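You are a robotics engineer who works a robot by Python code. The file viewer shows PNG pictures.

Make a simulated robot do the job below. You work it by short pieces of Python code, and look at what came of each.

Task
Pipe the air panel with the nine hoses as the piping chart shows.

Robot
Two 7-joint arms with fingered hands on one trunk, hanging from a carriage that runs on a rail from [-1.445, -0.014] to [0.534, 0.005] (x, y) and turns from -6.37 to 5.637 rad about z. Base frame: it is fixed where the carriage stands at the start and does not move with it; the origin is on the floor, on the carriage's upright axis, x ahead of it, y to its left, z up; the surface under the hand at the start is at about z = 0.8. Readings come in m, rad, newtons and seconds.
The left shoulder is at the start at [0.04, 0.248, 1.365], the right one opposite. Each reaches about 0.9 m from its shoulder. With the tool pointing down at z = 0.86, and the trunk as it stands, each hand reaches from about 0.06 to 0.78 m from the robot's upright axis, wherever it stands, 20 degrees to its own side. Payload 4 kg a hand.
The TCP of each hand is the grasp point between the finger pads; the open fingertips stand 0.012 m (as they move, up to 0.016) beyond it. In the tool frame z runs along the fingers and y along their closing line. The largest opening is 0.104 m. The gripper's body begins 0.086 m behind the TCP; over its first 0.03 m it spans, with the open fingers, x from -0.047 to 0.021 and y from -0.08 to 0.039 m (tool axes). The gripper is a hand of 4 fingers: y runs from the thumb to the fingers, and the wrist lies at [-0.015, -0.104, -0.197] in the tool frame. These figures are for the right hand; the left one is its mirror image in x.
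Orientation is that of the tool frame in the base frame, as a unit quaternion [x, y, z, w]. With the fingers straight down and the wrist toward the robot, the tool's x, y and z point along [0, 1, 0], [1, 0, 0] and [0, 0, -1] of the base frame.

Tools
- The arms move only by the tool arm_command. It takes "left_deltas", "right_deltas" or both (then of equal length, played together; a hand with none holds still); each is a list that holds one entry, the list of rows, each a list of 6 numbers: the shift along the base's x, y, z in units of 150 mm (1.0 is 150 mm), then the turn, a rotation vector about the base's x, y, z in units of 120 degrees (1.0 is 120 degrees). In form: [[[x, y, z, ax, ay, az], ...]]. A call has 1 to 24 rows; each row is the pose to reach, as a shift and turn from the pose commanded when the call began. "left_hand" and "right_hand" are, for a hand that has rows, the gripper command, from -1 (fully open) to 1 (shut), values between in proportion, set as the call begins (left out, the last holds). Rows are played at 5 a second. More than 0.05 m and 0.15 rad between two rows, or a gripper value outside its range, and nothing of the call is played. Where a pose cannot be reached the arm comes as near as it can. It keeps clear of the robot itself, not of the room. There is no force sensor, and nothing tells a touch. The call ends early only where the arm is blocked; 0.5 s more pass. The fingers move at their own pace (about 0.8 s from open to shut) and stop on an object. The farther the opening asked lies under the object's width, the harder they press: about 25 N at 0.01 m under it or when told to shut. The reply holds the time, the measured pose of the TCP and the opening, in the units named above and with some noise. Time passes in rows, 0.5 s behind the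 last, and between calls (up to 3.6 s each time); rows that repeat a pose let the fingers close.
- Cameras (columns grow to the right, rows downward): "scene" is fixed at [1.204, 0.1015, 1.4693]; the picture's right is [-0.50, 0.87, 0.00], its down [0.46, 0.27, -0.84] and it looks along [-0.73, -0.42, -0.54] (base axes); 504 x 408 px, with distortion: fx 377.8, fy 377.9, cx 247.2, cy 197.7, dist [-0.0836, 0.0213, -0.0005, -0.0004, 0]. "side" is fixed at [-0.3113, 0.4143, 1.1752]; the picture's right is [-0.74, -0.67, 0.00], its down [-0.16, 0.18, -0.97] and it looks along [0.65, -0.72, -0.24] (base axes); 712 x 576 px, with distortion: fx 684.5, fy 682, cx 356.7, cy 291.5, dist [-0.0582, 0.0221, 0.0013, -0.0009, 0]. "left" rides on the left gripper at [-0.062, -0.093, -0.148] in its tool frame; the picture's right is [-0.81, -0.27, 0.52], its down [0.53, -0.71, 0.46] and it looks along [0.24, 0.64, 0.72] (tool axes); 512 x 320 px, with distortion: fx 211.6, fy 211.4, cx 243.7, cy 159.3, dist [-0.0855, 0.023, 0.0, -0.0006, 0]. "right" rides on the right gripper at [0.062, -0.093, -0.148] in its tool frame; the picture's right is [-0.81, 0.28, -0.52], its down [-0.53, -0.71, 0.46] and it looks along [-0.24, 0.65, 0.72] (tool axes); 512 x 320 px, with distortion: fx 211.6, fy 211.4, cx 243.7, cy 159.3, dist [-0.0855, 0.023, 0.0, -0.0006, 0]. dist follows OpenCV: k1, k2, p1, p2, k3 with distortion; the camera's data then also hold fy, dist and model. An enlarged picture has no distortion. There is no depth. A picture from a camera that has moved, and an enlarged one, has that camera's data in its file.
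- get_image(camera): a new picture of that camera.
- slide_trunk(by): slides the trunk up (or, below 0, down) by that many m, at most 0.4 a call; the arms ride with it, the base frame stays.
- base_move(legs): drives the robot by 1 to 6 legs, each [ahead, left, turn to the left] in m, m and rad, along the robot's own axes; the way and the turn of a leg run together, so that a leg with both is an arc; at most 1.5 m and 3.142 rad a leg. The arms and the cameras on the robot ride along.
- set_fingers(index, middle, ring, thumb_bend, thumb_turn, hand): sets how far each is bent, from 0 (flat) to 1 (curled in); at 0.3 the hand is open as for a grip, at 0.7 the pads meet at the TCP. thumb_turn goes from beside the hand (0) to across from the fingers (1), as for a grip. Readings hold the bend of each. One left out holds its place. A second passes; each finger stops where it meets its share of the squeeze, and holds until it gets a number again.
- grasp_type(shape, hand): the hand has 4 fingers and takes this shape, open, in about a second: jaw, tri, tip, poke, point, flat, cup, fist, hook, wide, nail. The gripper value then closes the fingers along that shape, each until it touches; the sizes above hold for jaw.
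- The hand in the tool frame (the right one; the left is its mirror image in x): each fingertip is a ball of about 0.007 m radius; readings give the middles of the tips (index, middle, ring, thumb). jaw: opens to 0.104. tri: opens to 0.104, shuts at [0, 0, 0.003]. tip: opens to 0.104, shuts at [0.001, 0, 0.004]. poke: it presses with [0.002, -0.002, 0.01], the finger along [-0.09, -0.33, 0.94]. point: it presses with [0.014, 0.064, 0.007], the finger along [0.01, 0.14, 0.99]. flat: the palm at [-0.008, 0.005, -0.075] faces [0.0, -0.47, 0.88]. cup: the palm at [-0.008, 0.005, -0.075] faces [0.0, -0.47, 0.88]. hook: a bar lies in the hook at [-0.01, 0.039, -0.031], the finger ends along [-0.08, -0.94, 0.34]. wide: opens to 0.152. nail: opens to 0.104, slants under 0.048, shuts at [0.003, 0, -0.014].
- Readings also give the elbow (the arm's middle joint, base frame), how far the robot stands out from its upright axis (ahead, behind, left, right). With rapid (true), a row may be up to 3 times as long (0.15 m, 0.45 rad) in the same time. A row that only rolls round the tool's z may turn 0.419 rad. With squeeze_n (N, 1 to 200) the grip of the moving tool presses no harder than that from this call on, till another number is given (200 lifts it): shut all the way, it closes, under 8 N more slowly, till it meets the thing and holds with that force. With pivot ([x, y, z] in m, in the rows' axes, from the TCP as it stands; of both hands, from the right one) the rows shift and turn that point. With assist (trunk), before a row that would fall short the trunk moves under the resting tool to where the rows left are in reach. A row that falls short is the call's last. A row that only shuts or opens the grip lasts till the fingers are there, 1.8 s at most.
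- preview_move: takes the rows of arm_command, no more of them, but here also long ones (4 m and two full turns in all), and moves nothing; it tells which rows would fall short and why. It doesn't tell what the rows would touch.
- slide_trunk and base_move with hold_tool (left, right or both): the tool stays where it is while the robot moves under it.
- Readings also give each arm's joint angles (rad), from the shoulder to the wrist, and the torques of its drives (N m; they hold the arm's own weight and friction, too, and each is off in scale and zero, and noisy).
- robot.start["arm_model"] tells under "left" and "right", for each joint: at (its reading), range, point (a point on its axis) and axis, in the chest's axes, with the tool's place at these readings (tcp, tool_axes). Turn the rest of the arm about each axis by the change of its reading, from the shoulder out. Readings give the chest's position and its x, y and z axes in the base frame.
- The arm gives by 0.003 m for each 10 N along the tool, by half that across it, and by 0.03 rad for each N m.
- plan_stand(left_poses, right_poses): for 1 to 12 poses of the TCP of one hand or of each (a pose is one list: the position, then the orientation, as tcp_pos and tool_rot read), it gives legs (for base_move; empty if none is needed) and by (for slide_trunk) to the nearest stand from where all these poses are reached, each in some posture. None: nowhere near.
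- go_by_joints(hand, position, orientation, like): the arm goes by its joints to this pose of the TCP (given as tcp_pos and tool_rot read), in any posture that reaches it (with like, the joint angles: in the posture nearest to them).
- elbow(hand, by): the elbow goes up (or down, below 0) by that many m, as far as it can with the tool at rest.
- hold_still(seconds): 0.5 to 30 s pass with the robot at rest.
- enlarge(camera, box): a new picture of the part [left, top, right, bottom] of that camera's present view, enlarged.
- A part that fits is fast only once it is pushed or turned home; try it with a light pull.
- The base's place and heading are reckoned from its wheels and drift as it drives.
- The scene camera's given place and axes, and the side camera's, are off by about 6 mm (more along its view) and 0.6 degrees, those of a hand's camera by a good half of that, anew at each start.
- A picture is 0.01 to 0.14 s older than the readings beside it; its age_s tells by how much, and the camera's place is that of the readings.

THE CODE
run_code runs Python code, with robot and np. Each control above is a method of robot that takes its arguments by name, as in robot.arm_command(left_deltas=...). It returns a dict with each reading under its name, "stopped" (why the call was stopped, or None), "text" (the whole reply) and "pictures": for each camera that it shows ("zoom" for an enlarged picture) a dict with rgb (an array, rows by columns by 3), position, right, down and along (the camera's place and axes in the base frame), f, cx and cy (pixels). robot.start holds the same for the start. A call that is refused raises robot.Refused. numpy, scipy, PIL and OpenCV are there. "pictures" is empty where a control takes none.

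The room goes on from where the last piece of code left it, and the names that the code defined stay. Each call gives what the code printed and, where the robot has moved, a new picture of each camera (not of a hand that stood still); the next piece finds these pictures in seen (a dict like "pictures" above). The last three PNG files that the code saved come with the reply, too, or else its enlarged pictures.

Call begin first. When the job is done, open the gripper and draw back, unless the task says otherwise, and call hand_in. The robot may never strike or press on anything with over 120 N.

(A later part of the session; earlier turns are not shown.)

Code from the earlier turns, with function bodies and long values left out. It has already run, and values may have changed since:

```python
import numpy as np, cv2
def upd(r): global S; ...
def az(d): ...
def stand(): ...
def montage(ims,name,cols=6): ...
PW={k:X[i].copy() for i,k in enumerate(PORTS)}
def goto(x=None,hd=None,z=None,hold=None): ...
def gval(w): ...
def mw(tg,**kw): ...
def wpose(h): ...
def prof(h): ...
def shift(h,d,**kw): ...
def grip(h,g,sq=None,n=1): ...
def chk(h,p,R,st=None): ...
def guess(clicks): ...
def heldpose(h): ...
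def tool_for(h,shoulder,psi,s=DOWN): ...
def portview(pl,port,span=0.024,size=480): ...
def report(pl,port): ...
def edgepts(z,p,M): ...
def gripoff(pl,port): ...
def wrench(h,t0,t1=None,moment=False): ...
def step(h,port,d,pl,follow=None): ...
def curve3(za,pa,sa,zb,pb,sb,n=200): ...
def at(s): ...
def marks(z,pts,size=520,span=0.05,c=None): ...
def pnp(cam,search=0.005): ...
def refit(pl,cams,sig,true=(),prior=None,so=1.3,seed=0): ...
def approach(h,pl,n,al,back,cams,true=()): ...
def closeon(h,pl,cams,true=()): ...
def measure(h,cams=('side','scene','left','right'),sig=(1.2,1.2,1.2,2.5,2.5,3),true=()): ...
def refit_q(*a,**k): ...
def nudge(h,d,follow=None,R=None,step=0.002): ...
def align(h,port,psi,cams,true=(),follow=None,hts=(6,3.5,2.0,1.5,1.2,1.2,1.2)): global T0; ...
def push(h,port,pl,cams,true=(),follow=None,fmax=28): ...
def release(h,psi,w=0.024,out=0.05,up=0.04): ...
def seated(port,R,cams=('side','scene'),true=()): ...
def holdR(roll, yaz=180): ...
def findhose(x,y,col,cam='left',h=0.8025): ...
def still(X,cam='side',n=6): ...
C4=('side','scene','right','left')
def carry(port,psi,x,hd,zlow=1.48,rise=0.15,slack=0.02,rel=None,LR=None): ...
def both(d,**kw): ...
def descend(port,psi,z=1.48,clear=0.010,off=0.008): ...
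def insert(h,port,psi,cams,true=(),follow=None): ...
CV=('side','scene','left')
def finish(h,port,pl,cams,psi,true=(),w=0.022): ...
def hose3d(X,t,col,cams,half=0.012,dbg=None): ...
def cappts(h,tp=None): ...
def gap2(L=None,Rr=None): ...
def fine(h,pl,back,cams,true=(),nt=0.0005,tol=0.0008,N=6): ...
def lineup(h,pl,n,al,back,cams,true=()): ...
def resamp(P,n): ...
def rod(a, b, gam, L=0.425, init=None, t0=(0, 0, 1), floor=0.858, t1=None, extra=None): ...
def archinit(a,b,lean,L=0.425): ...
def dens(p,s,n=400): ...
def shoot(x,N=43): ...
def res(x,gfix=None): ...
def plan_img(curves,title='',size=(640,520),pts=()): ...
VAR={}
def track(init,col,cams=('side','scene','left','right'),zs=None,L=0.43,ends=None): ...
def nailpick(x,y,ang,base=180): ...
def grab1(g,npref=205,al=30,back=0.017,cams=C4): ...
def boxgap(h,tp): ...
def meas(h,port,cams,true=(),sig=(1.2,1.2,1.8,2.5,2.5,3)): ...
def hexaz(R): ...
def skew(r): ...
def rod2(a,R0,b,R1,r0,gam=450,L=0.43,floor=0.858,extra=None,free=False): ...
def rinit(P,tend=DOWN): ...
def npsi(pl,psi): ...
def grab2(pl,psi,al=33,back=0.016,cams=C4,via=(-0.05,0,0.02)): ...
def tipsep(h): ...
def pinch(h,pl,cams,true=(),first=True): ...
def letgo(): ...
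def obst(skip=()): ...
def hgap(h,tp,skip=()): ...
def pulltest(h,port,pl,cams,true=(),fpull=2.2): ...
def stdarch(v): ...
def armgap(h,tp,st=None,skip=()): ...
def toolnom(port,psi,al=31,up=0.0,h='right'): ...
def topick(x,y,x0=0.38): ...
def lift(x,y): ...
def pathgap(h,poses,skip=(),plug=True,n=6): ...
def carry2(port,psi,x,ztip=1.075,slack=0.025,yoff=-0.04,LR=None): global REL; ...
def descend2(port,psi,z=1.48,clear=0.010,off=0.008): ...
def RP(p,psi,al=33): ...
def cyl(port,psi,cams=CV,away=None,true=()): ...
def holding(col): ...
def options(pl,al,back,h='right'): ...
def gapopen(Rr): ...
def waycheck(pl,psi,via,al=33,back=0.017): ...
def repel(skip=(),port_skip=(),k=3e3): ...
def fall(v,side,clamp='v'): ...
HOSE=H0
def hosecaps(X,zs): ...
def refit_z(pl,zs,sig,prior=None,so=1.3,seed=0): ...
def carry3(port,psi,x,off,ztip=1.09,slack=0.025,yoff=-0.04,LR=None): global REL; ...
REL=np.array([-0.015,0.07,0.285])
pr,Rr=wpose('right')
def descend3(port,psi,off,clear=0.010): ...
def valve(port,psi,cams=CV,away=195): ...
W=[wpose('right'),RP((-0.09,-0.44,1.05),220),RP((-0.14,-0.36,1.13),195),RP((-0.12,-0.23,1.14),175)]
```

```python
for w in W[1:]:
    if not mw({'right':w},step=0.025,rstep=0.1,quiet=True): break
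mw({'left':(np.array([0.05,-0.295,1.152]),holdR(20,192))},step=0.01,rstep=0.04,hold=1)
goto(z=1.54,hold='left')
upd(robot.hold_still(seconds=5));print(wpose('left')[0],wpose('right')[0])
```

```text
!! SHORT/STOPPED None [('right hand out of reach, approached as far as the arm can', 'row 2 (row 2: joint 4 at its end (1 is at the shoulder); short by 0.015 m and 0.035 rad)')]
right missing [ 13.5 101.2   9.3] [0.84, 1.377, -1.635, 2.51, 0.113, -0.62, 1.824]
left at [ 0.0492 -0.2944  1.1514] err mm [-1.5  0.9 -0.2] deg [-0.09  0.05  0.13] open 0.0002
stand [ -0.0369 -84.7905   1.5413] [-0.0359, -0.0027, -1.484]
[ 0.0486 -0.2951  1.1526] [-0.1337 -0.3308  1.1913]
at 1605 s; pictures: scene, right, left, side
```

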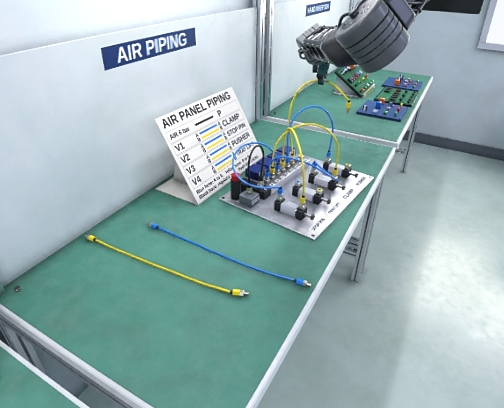

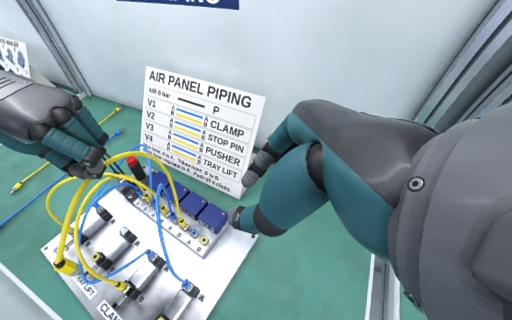

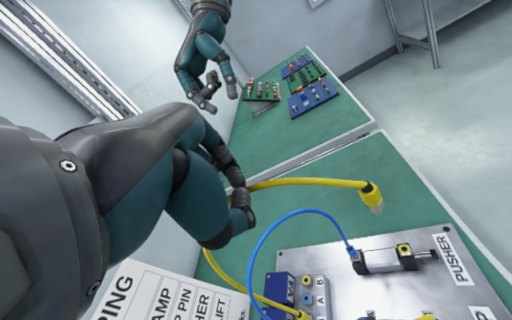

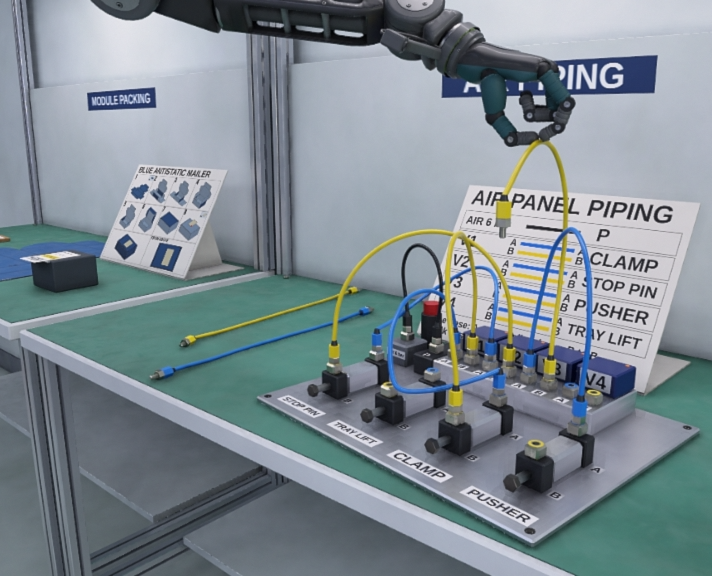

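```python
g=guess({'side':((505,197),(503,237)),'scene':((347,101),(350,110)),'left':((366,186),(379,212)),'right':((58,260),(80,277))})
still(g[0]);pl=refit(g,C4,(3,3,3,5,5,25));montage(list(pl[2]),'a.png',4)
options(pl,33,0.017)
for w in [RP((-0.11,-0.28,1.14),180),RP((-0.08,-0.20,1.11),170)]: chk('right',*w)
```

```text
guess [ 0.0376 -0.2019  1.0672] [-0.1502  0.1579 -0.976 ] 0.03917409721033978 [0.0012 0.0029 0.003  0.0017 0.0031 0.0074 0.005  0.002 ]
motion px 5711
motion px 2368
motion px 6957
motion px 3973
motion px 1920
motion px 28
plug [ 0.0414 -0.2054  1.0746] axis [-0.0101  0.008  -0.9999] [('side', 36.8, [-0.1, 0.1]), ('scene', 26.0, [0.0, 0.0]), ('right', 30.7, [-0.5, -1.0]), ('left', 23.7, [-1.5, -1.5])]
psi 258 gap -0.008 ('err 0.000 margin 0.54 forearm 166 hose3A', [0.5, 0.6, -1.3, 2.0, 1.2, -0.9, -0.0]) {'hose3A': (80, 10), 'hose1B': (87, 0), 'hose2B': (161, 11)} {'hose3A': (59, 10), 'hose1B': (88, 0), 'hose2B': (150, 8)}
psi 198 gap 0.032 ('err 0.000 margin 0.26 forearm 226 hose3A', [-0.1, 0.6, -1.2, 2.3, -0.2, -0.9, 1.4]) {'hose3A': (76, 11), 'hose1B': (93, 0), 'hose2B': (180, 0)} {'hose3A': (70, 8), 'hose1B': (120, 0), 'hose2B': (198, 0)}
psi 138 gap 0.077 ('err 0.000 margin 0.51 forearm 261 hose1B', [-0.5, 0.1, -1.1, 2.0, -1.2, -1.4, 2.1]) {'hose3A': (91, 0), 'hose1B': (96, 3), 'hose2B': (195, 0)} {'hose3A': (102, 0), 'hose1B': (123, 3), 'plugCB': (206, 3)}
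right [-0.19  1.1  -0.92  2.5  -0.28 -0.85  1.81] err 0.0 margin 0.02 elbow [-0.56 -0.07  1.37]
right [-0.39  0.89 -1.11  2.44 -0.78 -1.05  2.  ] err 0.0 margin 0.08 elbow [-0.52 -0.01  1.33]
at 1638 s; pictures: scene, side, a.png
```

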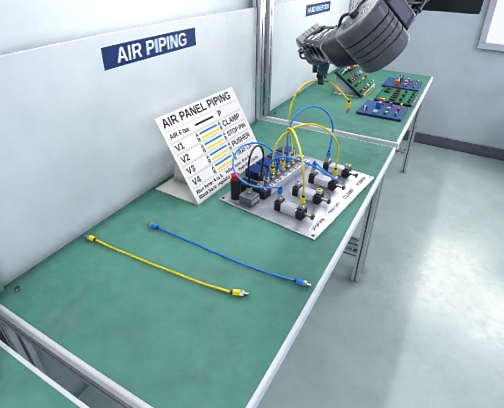

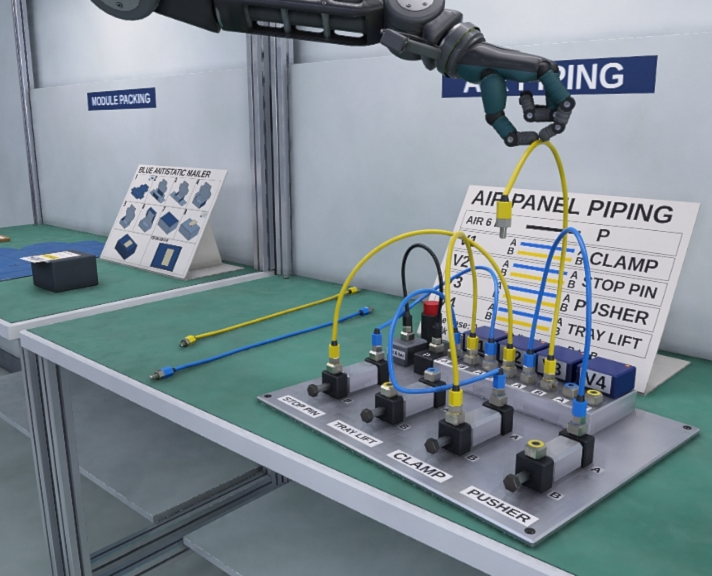

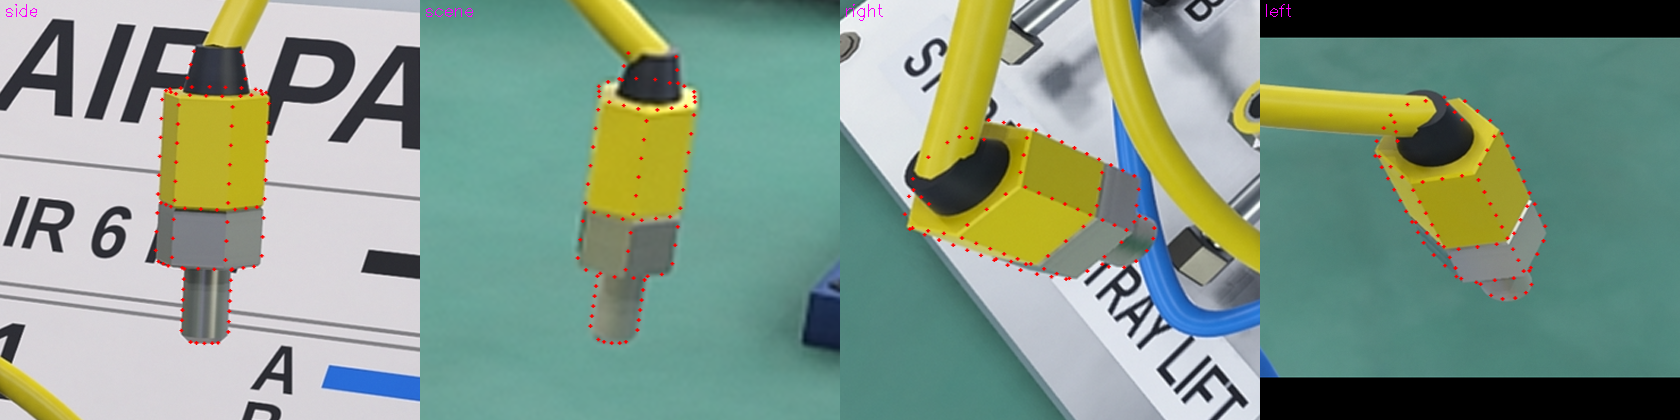

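```python
goto(z=1.59,hold='both')
for w in [RP((-0.11,-0.27,1.15),180),RP((-0.07,-0.18,1.12),155)]:
    chk('right',*w)
    if not mw({'right':w},step=0.025,rstep=0.1,quiet=True): break
still(pl[0]);pl=refit(pl,C4,(2,2,2,3,3,15));options(pl,33,0.017)
via=(-0.025,0.02,0.01)
if waycheck(pl,138,via): pl,ok=grab2(pl,138,33,0.017,via=via)
```

```text
stand [ -0.0362 -84.7905   1.588 ] [-0.0359, -0.0027, -1.484]
right [-0.26  1.05 -0.92  2.4  -0.38 -0.77  1.83] err 0.0 margin 0.11 elbow [-0.55 -0.06  1.41]
right [-0.51  0.68 -1.12  2.26 -1.03 -1.18  2.18] err 0.0 margin 0.25 elbow [-0.47  0.04  1.35]
motion px 1948
motion px 5158
motion px 3098
motion px 851
motion px 2928
motion px 4490
plug [ 0.0417 -0.2049  1.0745] axis [-0.0048  0.0061 -1.    ] [('side', 36.6, [-0.1, -0.0]), ('scene', 27.4, [0.1, 0.0]), ('right', 25.7, [1.5, -0.7]), ('left', 24.1, [-1.6, -1.4])]
psi 258 gap -0.007 ('err 0.000 margin 0.15 forearm 166 hose3A', [1.4, 0.3, -2.4, 1.8, 0.5, 0.0, 1.4]) {'hose3A': (80, 10), 'hose1B': (87, 0), 'hose2B': (161, 11)} {'hose3A': (59, 10), 'hose1B': (88, 0), 'hose2B': (151, 8)}
psi 198 gap 0.033 ('err 0.000 margin 0.41 forearm 226 hose3A', [-0.1, 0.6, -1.2, 2.1, -0.3, -0.8, 1.4]) {'hose3A': (76, 11), 'hose1B': (93, 0), 'hose2B': (180, 0)} {'hose3A': (70, 8), 'hose1B': (120, 0), 'hose2B': (198, 0)}
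psi 138 gap 0.077 ('err 0.000 margin 0.52 forearm 261 hose1B', [-0.5, 0.1, -1.1, 1.9, -1.2, -1.3, 2.2]) {'hose3A': (91, 0), 'hose1B': (96, 3), 'hose2B': (195, 0)} {'hose3A': (102, 0), 'hose1B': (122, 3), 'plugCB': (206, 3)}
hands 0.077 open 0.084 hoses (91, 'hose3A', 'part', 0, 'leg', 2) ('err 0.000 margin 0.51 forearm 313 hose1B', [-0.6, 0.3, -1.1, 2.0, -1.2, -1.4, 2.3])
gap 0.07725776071299169 0.10700517316969553
right at [ 0.0144 -0.1803  1.0929] err mm [-0.7  0.4 -1.3] deg [-0.11 -0.05  0.35] open 0.0243
plug [ 0.0413 -0.2051  1.0745] axis [-0.0111 -0.0019 -0.9999] [('side', 23.3, [-0.1, -0.0]), ('scene', 33.7, [0.0, -0.0]), ('right', 19.9, [-0.0, -0.4]), ('left', 21.8, [-1.8, -1.5])]
plug [ 0.0418 -0.2052  1.0746] axis [ 0.0031 -0.0022 -1.    ] [('side', 30.4, [-0.2, -0.0]), ('scene', 35.4, [0.1, -0.0]), ('right', 16.9, [1.6, -1.0]), ('left', 19.6, [-1.8, -1.6])]
plug [ 0.0421 -0.2052  1.0746] axis [ 0.0066 -0.0063 -1.    ] [('side', 32.8, [-0.1, -0.0]), ('scene', 32.6, [-0.0, 0.0]), ('right', 10.8, [0.8, 0.5]), ('left', 21.8, [-1.9, -1.8])]
pinch centre rel. shoulder: back 17.8 n 0.9 y 0.7 | alpha 32.6 skew -0.1 roll 0.3
right open 0.0066 [[0.0006, 0.0109, 0.0056], [0.0, -0.0144, 0.0027]] dev [-0.2  0.1 -0.1]
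right open 0.0064 [[0.0011, 0.0102, 0.0056], [0.0004, -0.0134, 0.0029]] dev [0. 0. 0.]
right open 0.005 [[0.0007, 0.0105, 0.0036], [-0.0005, -0.0124, 0.0023]] dev [0. 0. 0.]
plug [ 0.0417 -0.2054  1.0742] axis [-0.0082  0.0195 -0.9998] [('side', 24.9, [-0.1, 0.1]), ('scene', 27.9, [0.0, -0.0]), ('right', 5.5, [1.0, 0.8]), ('left', 14.2, [-1.2, -1.3])]
pinch centre rel. shoulder: back 19.0 n 1.3 y -0.1 | alpha 34.2 skew -0.6 roll 4.4
OK
at 1690 s; pictures: scene, right, side, a.png
```

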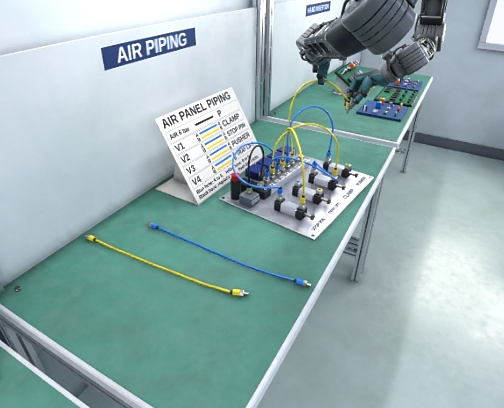

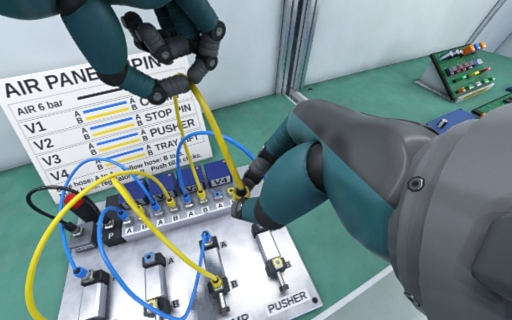

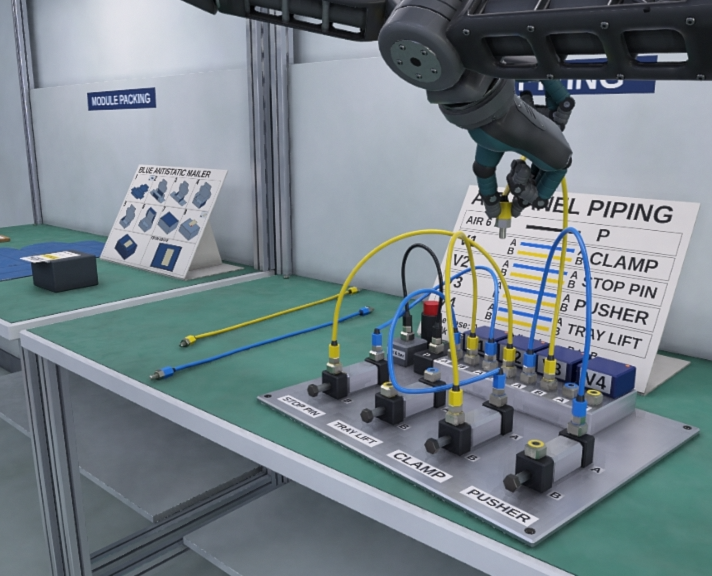

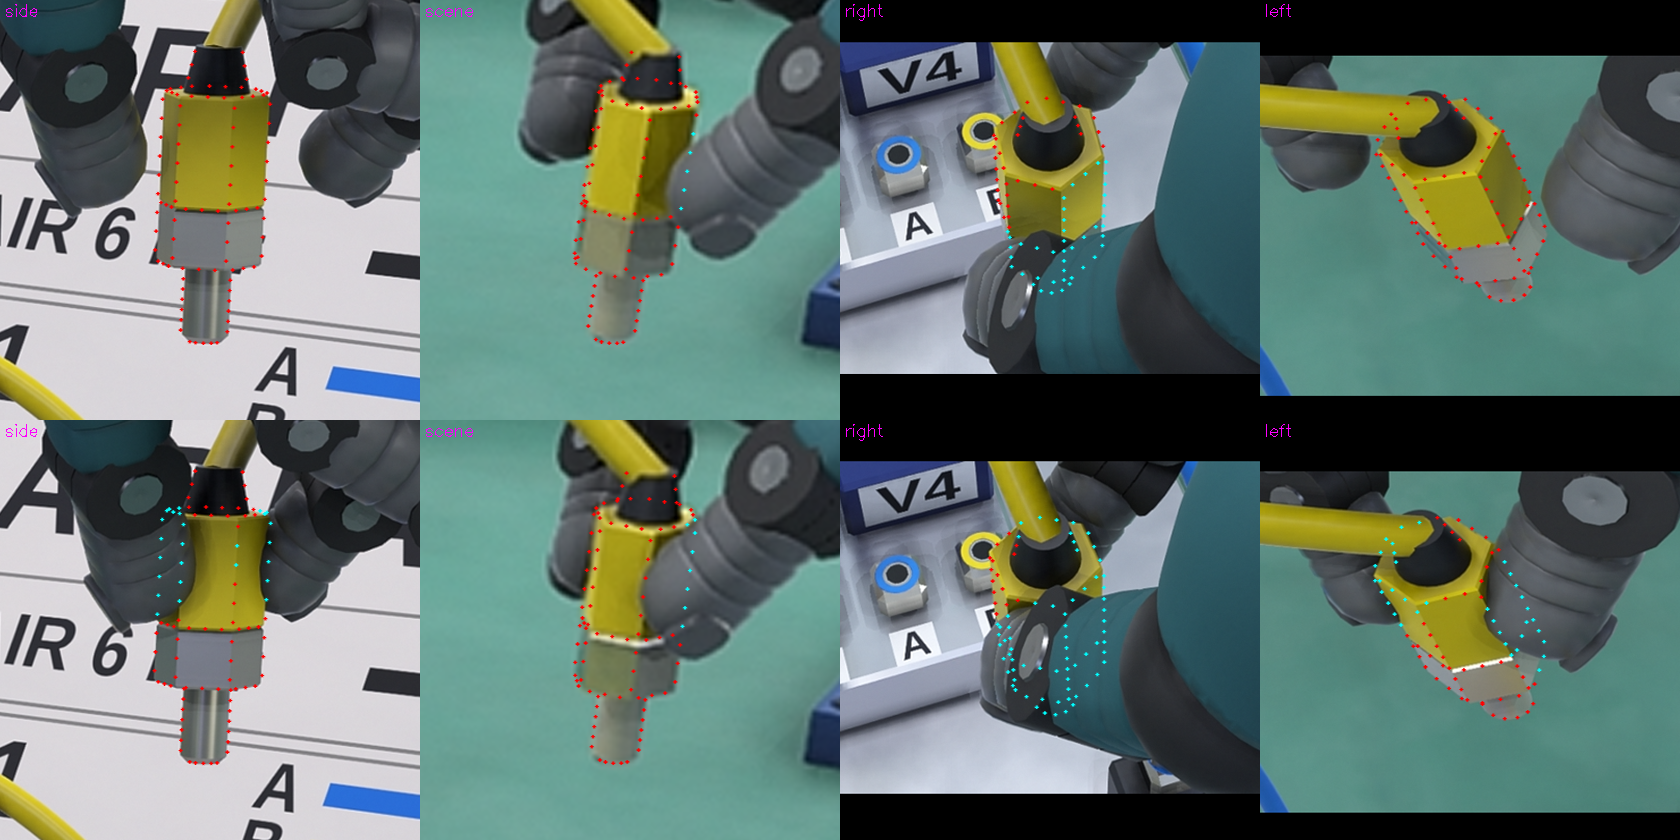

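```python
ims=letgo();montage(ims,'a.png',4)
```

```text
left open 0.0497 [[-0.0008, 0.0317, -0.0134], [-0.0014, -0.0313, -0.0133]] dev [0.  0.  0.1]
at 1694 s; pictures: scene, left, side, a.png
```

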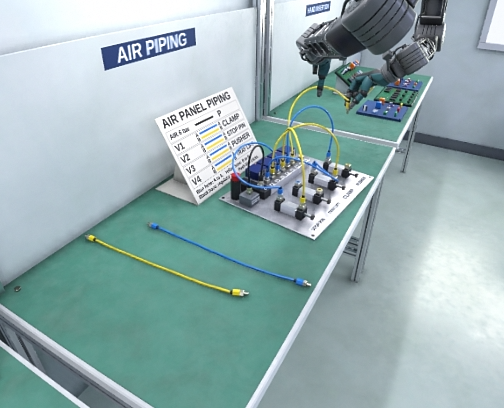

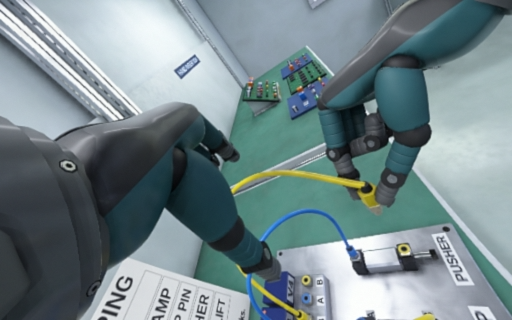

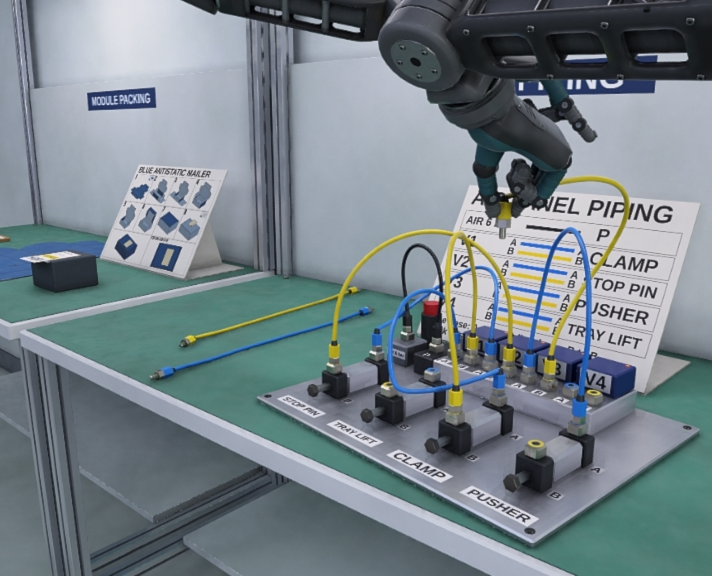

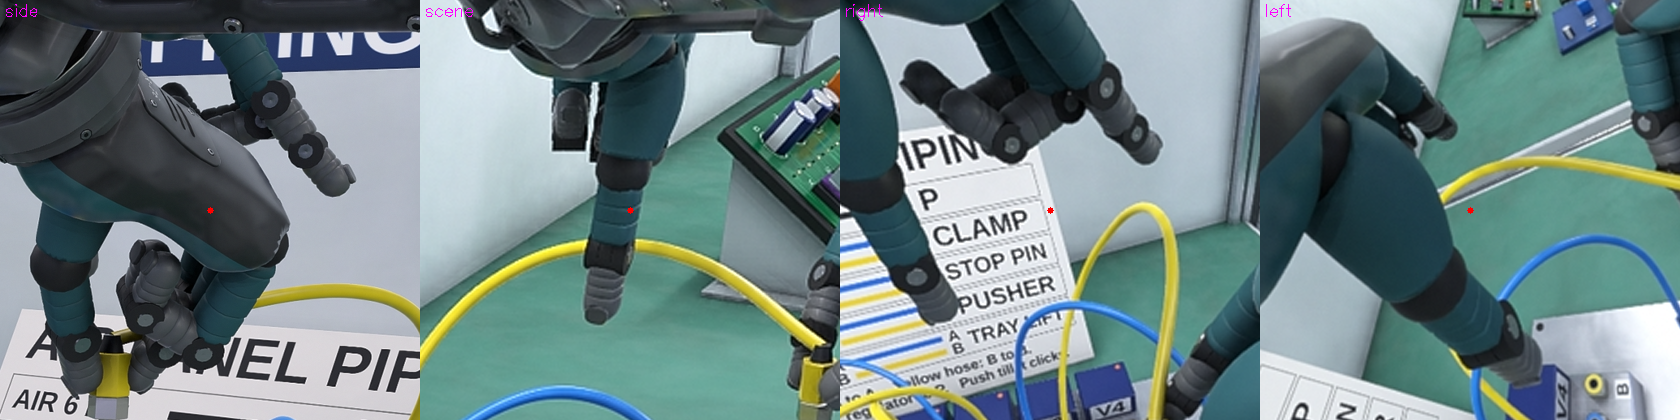

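```python
L=np.linalg.norm(np.diff(HOSE['3A'],axis=0),axis=1).sum();print('L',L)
shift('left',[0.02,0,0.07],step=0.015,quiet=True);grip('left',gval(0.03),200,n=3)
mw({'left':(np.array([0.16,-0.32,1.22]),holdR(20,180))},step=0.025,quiet=True)
print(plugnow('right')[0] if 'plugnow' in globals() else wpose('right')[0])
t=tool_for('right',[0.055,-0.13,1.04],138);chk('right',*t);print(pathgap('right',[wpose('right'),t]),gap2(None,t))
mw({'right':t},step=0.010,rstep=0.05,hold=2);upd(robot.hold_still(seconds=1))
```

```text
L 0.43121062131661714
left open 0.0274 [[0.0006, 0.0205, 0.0039], [-0.0002, -0.0229, 0.0025]] dev [-0.1 -0.2 -0.1]
[ 0.0384 -0.2034  1.0951]
right [-0.54  0.13 -1.21  1.69 -1.35 -1.35  2.46] err 0.0 margin 0.53 elbow [-0.31  0.09  1.31]
(87, 'hose1B', 'part', 18, 'leg', 0) 0.23420136799052438
right at [ 0.0514 -0.1277  1.0613] err mm [-0.9  0.1  0.8] deg [0.19 0.04 0.3 ] open 0.0051
at 1704 s; pictures: scene, right, left, side
```

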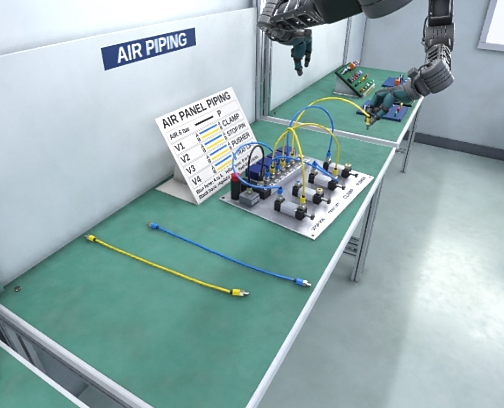

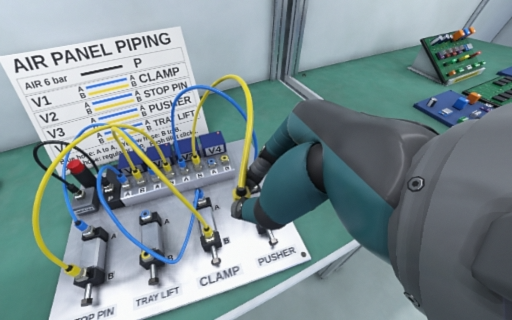

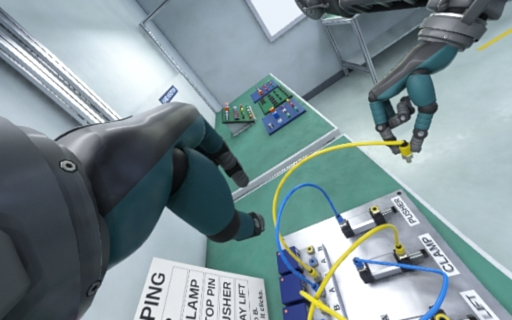

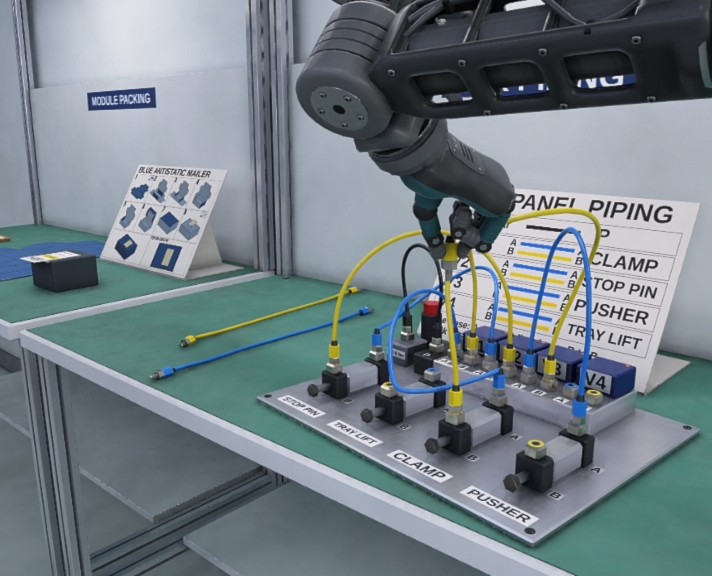

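```python
for p in ([0.03,-0.085,1.02],[-0.04,-0.095,1.00]):
    t=tool_for('right',p,138);chk('right',*t)
    mw({'right':t},step=0.008,rstep=0.05,hold=2)
    if p[0]>0: a=[cv2.resize(robot.get_image(camera=c)['pictures'][c]['rgb'],(640,480)) for c in('side','left')]
upd(robot.hold_still(seconds=1));montage(a,'a.png',2);print(tipsep('right'))
```

```text
right [-0.58  0.19 -1.25  1.64 -1.39 -1.37  2.59] err 0.0 margin 0.41 elbow [-0.33  0.1   1.31]
right at [ 0.028  -0.0817  1.0403] err mm [ 0.7  1.1 -0.2] deg [-0.16 -0.13 -0.05] open 0.0051
right [-0.6   0.37 -1.19  1.74 -1.36 -1.3   2.66] err 0.0 margin 0.34 elbow [-0.38  0.1   1.32]
right at [-0.0419 -0.0926  1.019 ] err mm [ 0.8  0.2 -1.5] deg [-0.06 -0.17 -0.01] open 0.0051
0.023631546711969577
at 1710 s; pictures: scene, right, side, a.png
```

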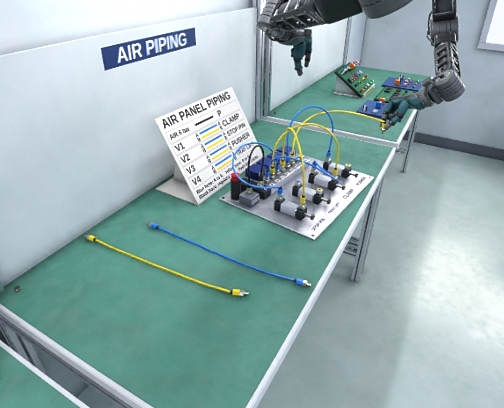

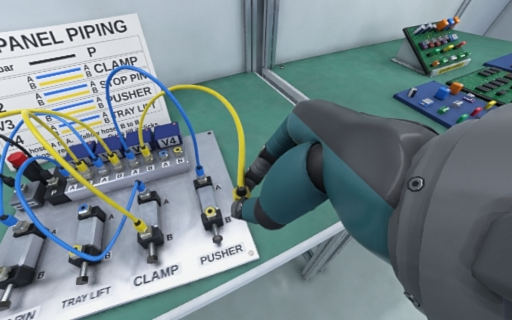

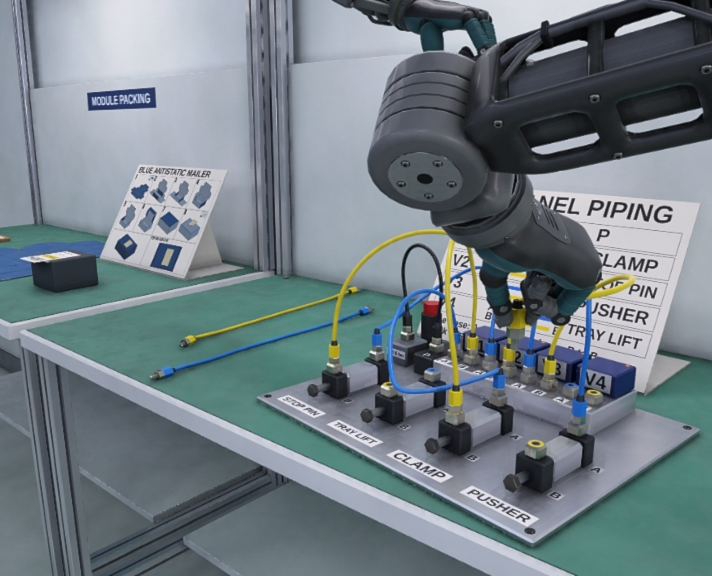

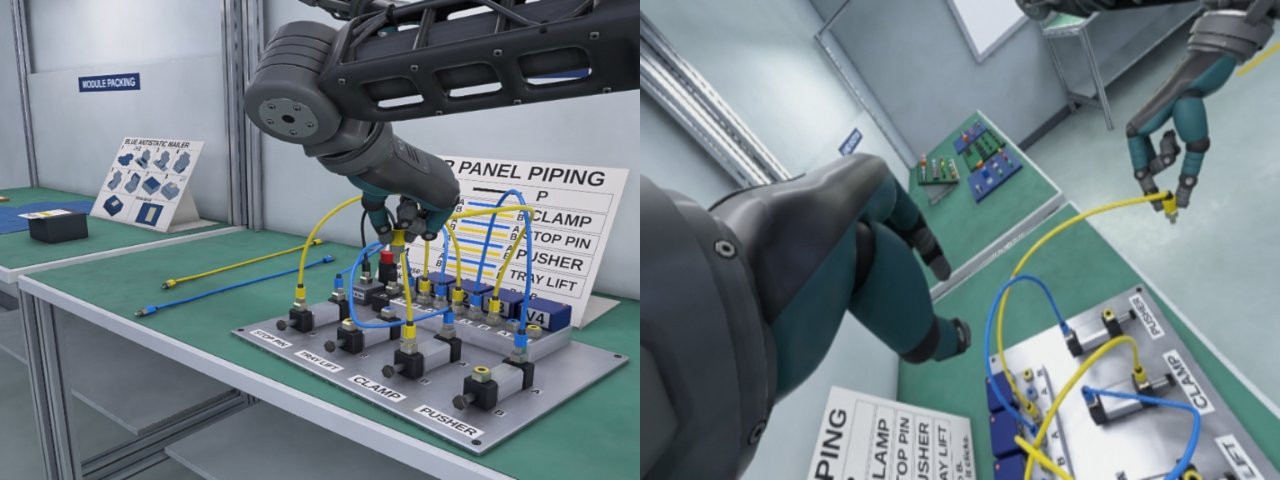

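```python
goto(z=1.50,hold='both')
mw({'left':(np.array([0.10,-0.29,1.16]),holdR(20,180))},step=0.02,quiet=True)
psi=145
W=[wpose('right')]+[tool_for('right',PW['PB']+d,psi) for d in ([-0.008,0.03,0.08],[0,0,0.04],[0,0,0.022])]
print(pathgap('right',W),[round(gap2(None,w),3) for w in W]);chk('right',*W[-1])
for w,s in zip(W[1:],(0.012,0.010,0.006)):
    if not mw({'right':w},step=s,hold=1,quiet=s>0.007): break
pl=measure('right',sig=(2,2,2,3,3,4));report(pl,'PB');montage(portview(pl,'PB',size=420),'a.png',4)
```

```text
stand [ -0.0353 -84.7905   1.5017] [-0.0359, -0.0027, -1.484]
(54, 'hose3A', 'part', 2, 'leg', 1) [np.float64(0.25), np.float64(0.222), np.float64(0.204), np.float64(0.212)]
right [-0.51  0.29 -1.    1.67 -1.26 -1.02  2.48] err 0.0 margin 0.53 elbow [-0.36  0.07  1.22]
right at [-0.0212 -0.1888  0.8997] err mm [0.  0.3 1.4] deg [-0.22  0.16  0.12] open 0.0051
plug [-0.0185 -0.1899  0.8791] axis [-0.0277  0.018  -0.9995] [('side', 15.8, [-0.0, 0.1]), ('scene', 24.6, [-0.0, -0.1]), ('left', 14.1, [1.2, -0.9]), ('right', 7.1, [0.1, 0.6])]
== tip-port mm x -0.61 y 1.25 z 11.35 | tilt x -1.6 y 1.0 deg | shoulder gap 23.34
at 1719 s; pictures: scene, right, left, side, a.png
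```

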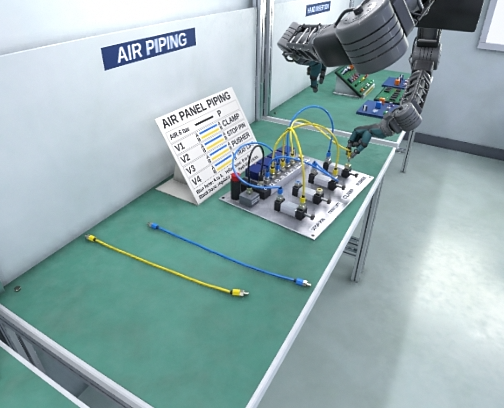

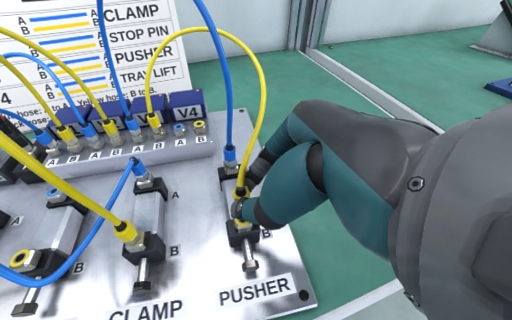

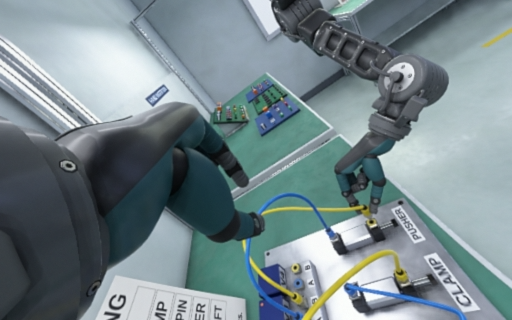

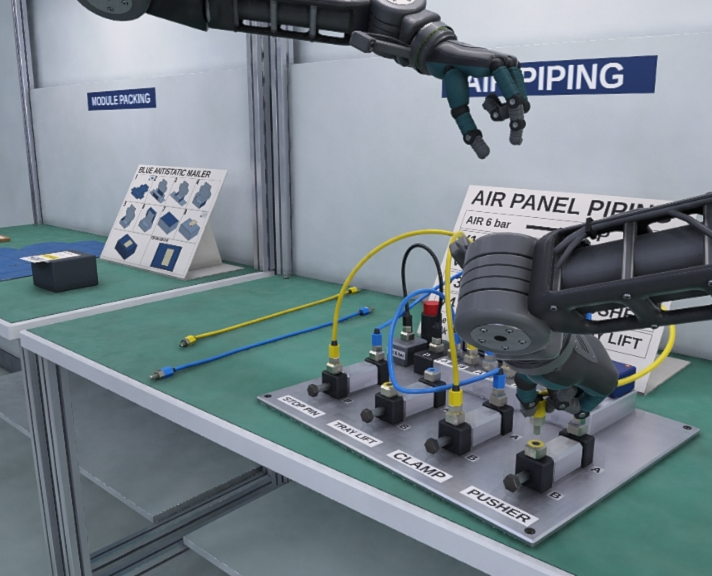

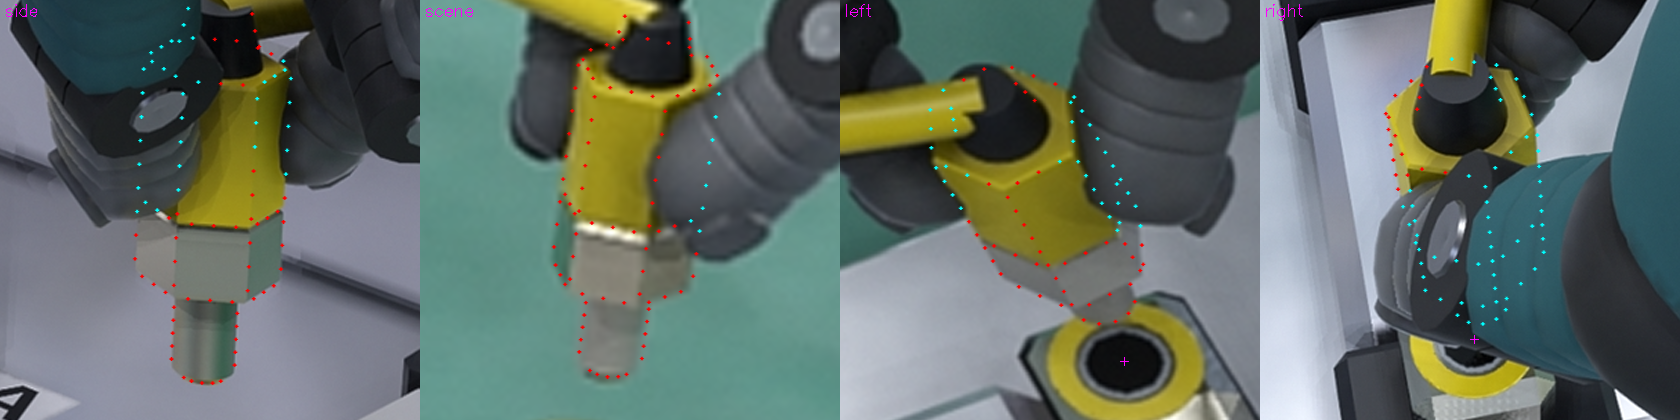

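```python
pl,st=cyl('PB',145,away=125)
```

```text
tip -0.52 -0.38   5.41 tilt -1.4  1.1  [('side', 15.5, [0.0, -0.0]), ('scene', 24.2, [-0.0, 0.0]), ('left', 14.6, [1.1, -1.3])]
   tip -0.96  1.23   2.37 tilt -0.4  0.5  [('side', 14.0, [-0.0, 0.0]), ('scene', 21.3, [-0.0, -0.0]), ('left', 15.2, [0.6, -1.2])]
   tip -0.82  0.04   2.52 tilt -1.4  0.4  [('side', 14.3, [-0.0, 0.0]), ('scene', 21.9, [-0.0, -0.1]), ('left', 14.5, [0.9, -0.8])]
   tip -0.49 -0.19   1.53 tilt -2.4  1.7  [('side', 14.4, [0.0, 0.0]), ('scene', 23.4, [-0.0, -0.0]), ('left', 16.7, [1.0, -1.0])]
cmd [ 0.4  0.2 -3.5] moved [-1.  -1.1 -3. ] F [ 0.4 -1.4 -1. ]   tip -0.08  0.03  -1.64 tilt -2.7  2.1  [('side', 12.3, [0.0, 0.0]), ('scene', 15.1, [-0.0, 0.0]), ('left', 13.6, [1.1, -0.9])]
cmd [ 0.1 -0.  -2.5] moved [ 1.9 -0.3 -2.7] F [ 0.1 -1.3  2.3]   tip  0.06  0.18  -2.84 tilt -3.5  2.3  [('side', 11.8, [-0.0, 0.0]), ('scene', 22.0, [-0.1, -0.0]), ('left', 11.7, [0.7, -1.1])]
cmd [-1.3  0.7 -3. ] moved [-1.5  1.4 -2. ] F [-0.1 -1.3  3.3]   tip -0.22  0.18  -5.52 tilt -2.4  1.4  [('side', 10.8, [0.0, -0.0]), ('scene', 21.0, [-0.0, 0.1]), ('left', 13.8, [1.0, -0.9])]
cmd [-0.7  0.4 -3. ] moved [-1.5  0.  -1. ] F [-0.3 -1.1  7.9]   tip -0.22  0.17  -6.71 tilt -0.8  0.7  [('side', 10.0, [0.0, -0.0]), ('scene', 21.7, [-0.0, 0.0]), ('left', 14.9, [1.1, -0.9])]
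cmd [-0.1  0.1 -3. ] moved [ 0.1 -0.4 -1.8] F [-0.3 -2.2 10.2]   tip -0.17  0.26  -7.50 tilt -1.5  2.2  [('side', 12.3, [-0.0, 0.1]), ('scene', 20.7, [-0.1, 0.0]), ('left', 13.5, [1.1, -0.8])]
cmd [-0.4  0.6 -3. ] moved [-0.8  0.8 -1.2] F [-0.6 -1.5 12.8]   tip -0.31  0.05  -8.34 tilt -2.1  2.2  [('side', 11.3, [0.0, 0.0]), ('scene', 24.0, [-0.1, -0.0]), ('left', 14.0, [1.0, -1.0])]
cmd [-0.5  0.8 -3. ] moved [ 1.1  0.1 -3.6] F [-0.  -3.1 10.3]   tip -0.02  0.53 -12.22 tilt  0.5  2.2  [('side', 11.3, [0.0, -0.0]), ('scene', 24.8, [-0.0, 0.0]), ('left', 12.8, [0.6, -1.3])]
home
seat F [ 0.4 -0.7 13.5]   tip  0.21  0.30 -12.34 tilt  0.6  1.6  [('side', 11.5, [0.1, -0.0]), ('scene', 22.6, [-0.0, -0.0]), ('left', 13.3, [1.4, -0.8])]
up 6.0 F [ 0.5 -1.1  3.8]; up 2.8 F [ 0.4 -2.8 -2.1]; up 1.1 F [ 0.3 -1.9 -5.1]; 
   tip  0.07  0.14 -12.12 tilt  0.8  0.6  [('side', 12.3, [-0.0, 0.1]), ('scene', 23.3, [-0.0, -0.0]), ('left', 14.3, [0.0, -1.6])]
   tip -0.01  0.29 -12.07 tilt -0.1  1.7  [('side', 12.5, [-0.1, 0.0]), ('scene', 20.1, [-0.0, -0.0]), ('left', 14.1, [-0.2, -1.6])]
reseat F [-0.5 -0.6  3.5] HELD
held
final F [-1.1  0.   9.5]   tip  0.03  0.32 -12.16 tilt  0.3  2.0  [('side', 11.0, [0.0, -0.0]), ('scene', 22.8, [-0.0, -0.0]), ('left', 12.4, [0.1, -1.2])]
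right open 0.0242 [[0.0001, 0.018, 0.0038], [0.0004, -0.0188, 0.0032]] dev [-1.6  1.6 -1.8]
PB gap -0.23 plug [-0.0184 -0.191   0.8555] axis [ 0.0161  0.0112 -0.9998] [('side', 26.4, [-0.0, 0.0]), ('scene', 25.0, [-0.0, 0.0]), ('left', 24.5, [-0.1, -1.6])]
at 1758 s; pictures: scene, right, side, a.png
```

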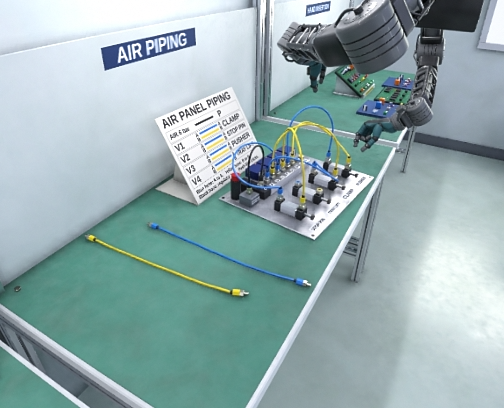

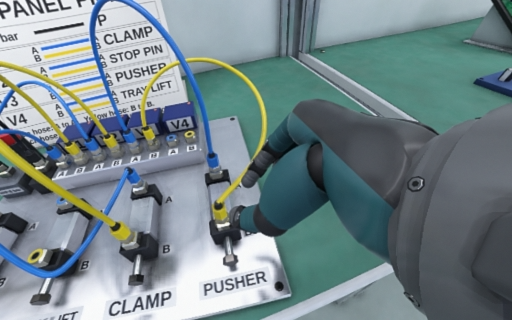

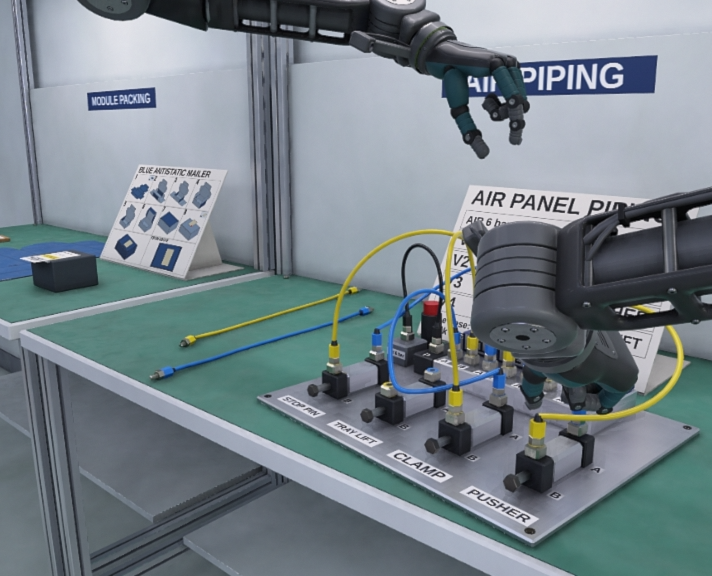

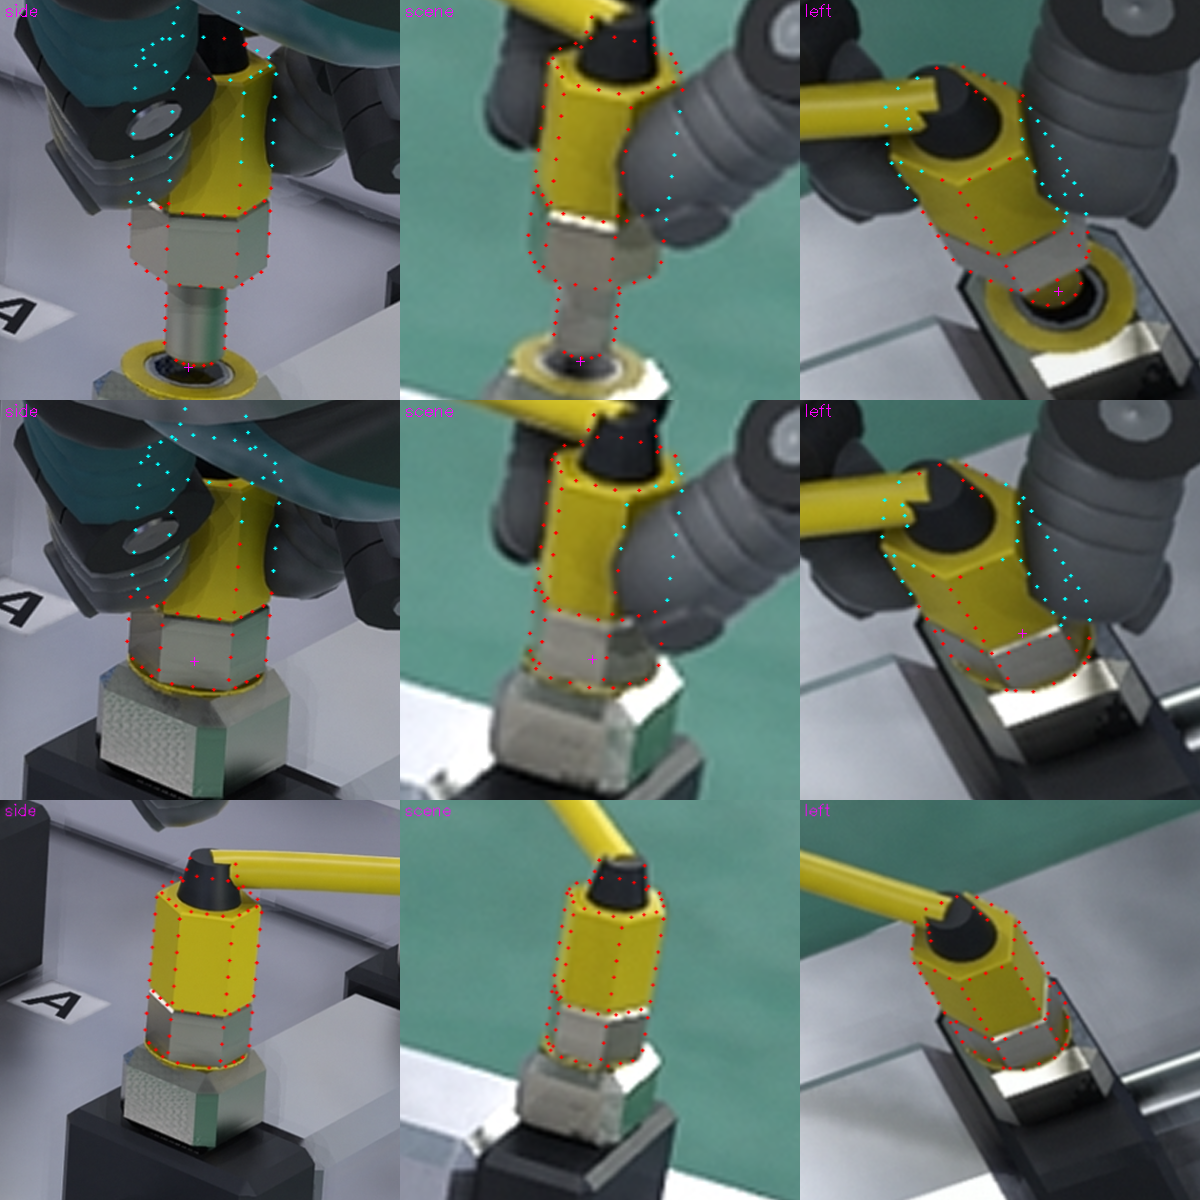

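```python
shift('right',az(125)*0.02+[0,0,0.07],step=0.015,quiet=True)
goto(z=1.62)
print(list(VAR.keys()))
for k in VAR:
    if k[0]=='3B': print(k,np.round(resamp(VAR[k],7),3).tolist())
```

```text
stand [ -0.0359 -84.7905   1.6186] [-0.0359, -0.0027, -1.484]
[('1A', 'v', '-'), ('1A', 'v', '+'), ('1A', 'c', '+'), ('1A', 'c', '-'), ('1B', 'v', '-'), ('1B', 'v', '+'), ('1B', 'c', '+'), ('1B', 'c', '-'), ('2A', 'v', '-'), ('2A', 'v', '+'), ('2A', 'c', '+'), ('2A', 'c', '-'), ('2B', 'v', '-'), ('2B', 'v', '+'), ('2B', 'c', '+'), ('2B', 'c', '-'), ('3A', 'v', '-'), ('3A', 'v', '+'), ('3A', 'c', '+'), ('3A', 'c', '-'), ('3B', 'v', '-'), ('3B', 'v', '+'), ('3B', 'c', '+'), ('3B', 'c', '-'), ('4A', 'v', '-'), ('4A', 'v', '+'), ('4A', 'c', '+'), ('4A', 'c', '-'), ('4B', 'v', '-'), ('4B', 'v', '+'), ('4B', 'c', '+'), ('4B', 'c', '-')]
('3B', 'v', '-') [[0.061, -0.377, 0.888], [0.027, -0.385, 0.947], [-0.042, -0.386, 0.958], [-0.097, -0.355, 0.927], [-0.107, -0.297, 0.89], [-0.071, -0.237, 0.879], [-0.018, -0.191, 0.89]]
('3B', 'v', '+') [[0.061, -0.377, 0.888], [0.09, -0.358, 0.947], [0.139, -0.309, 0.958], [0.155, -0.249, 0.927], [0.12, -0.201, 0.89], [0.052, -0.185, 0.879], [-0.018, -0.191, 0.89]]
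('3B', 'c', '+') [[-0.018, -0.191, 0.891], [0.016, -0.183, 0.949], [0.085, -0.183, 0.959], [0.139, -0.213, 0.928], [0.149, -0.271, 0.891], [0.114, -0.33, 0.878], [0.061, -0.377, 0.888]]
('3B', 'c', '-') [[-0.018, -0.191, 0.891], [-0.048, -0.21, 0.949], [-0.096, -0.259, 0.959], [-0.112, -0.32, 0.928], [-0.077, -0.367, 0.891], [-0.009, -0.383, 0.878], [0.061, -0.377, 0.888]]
at 1762 s; pictures: scene, right, left, side
```

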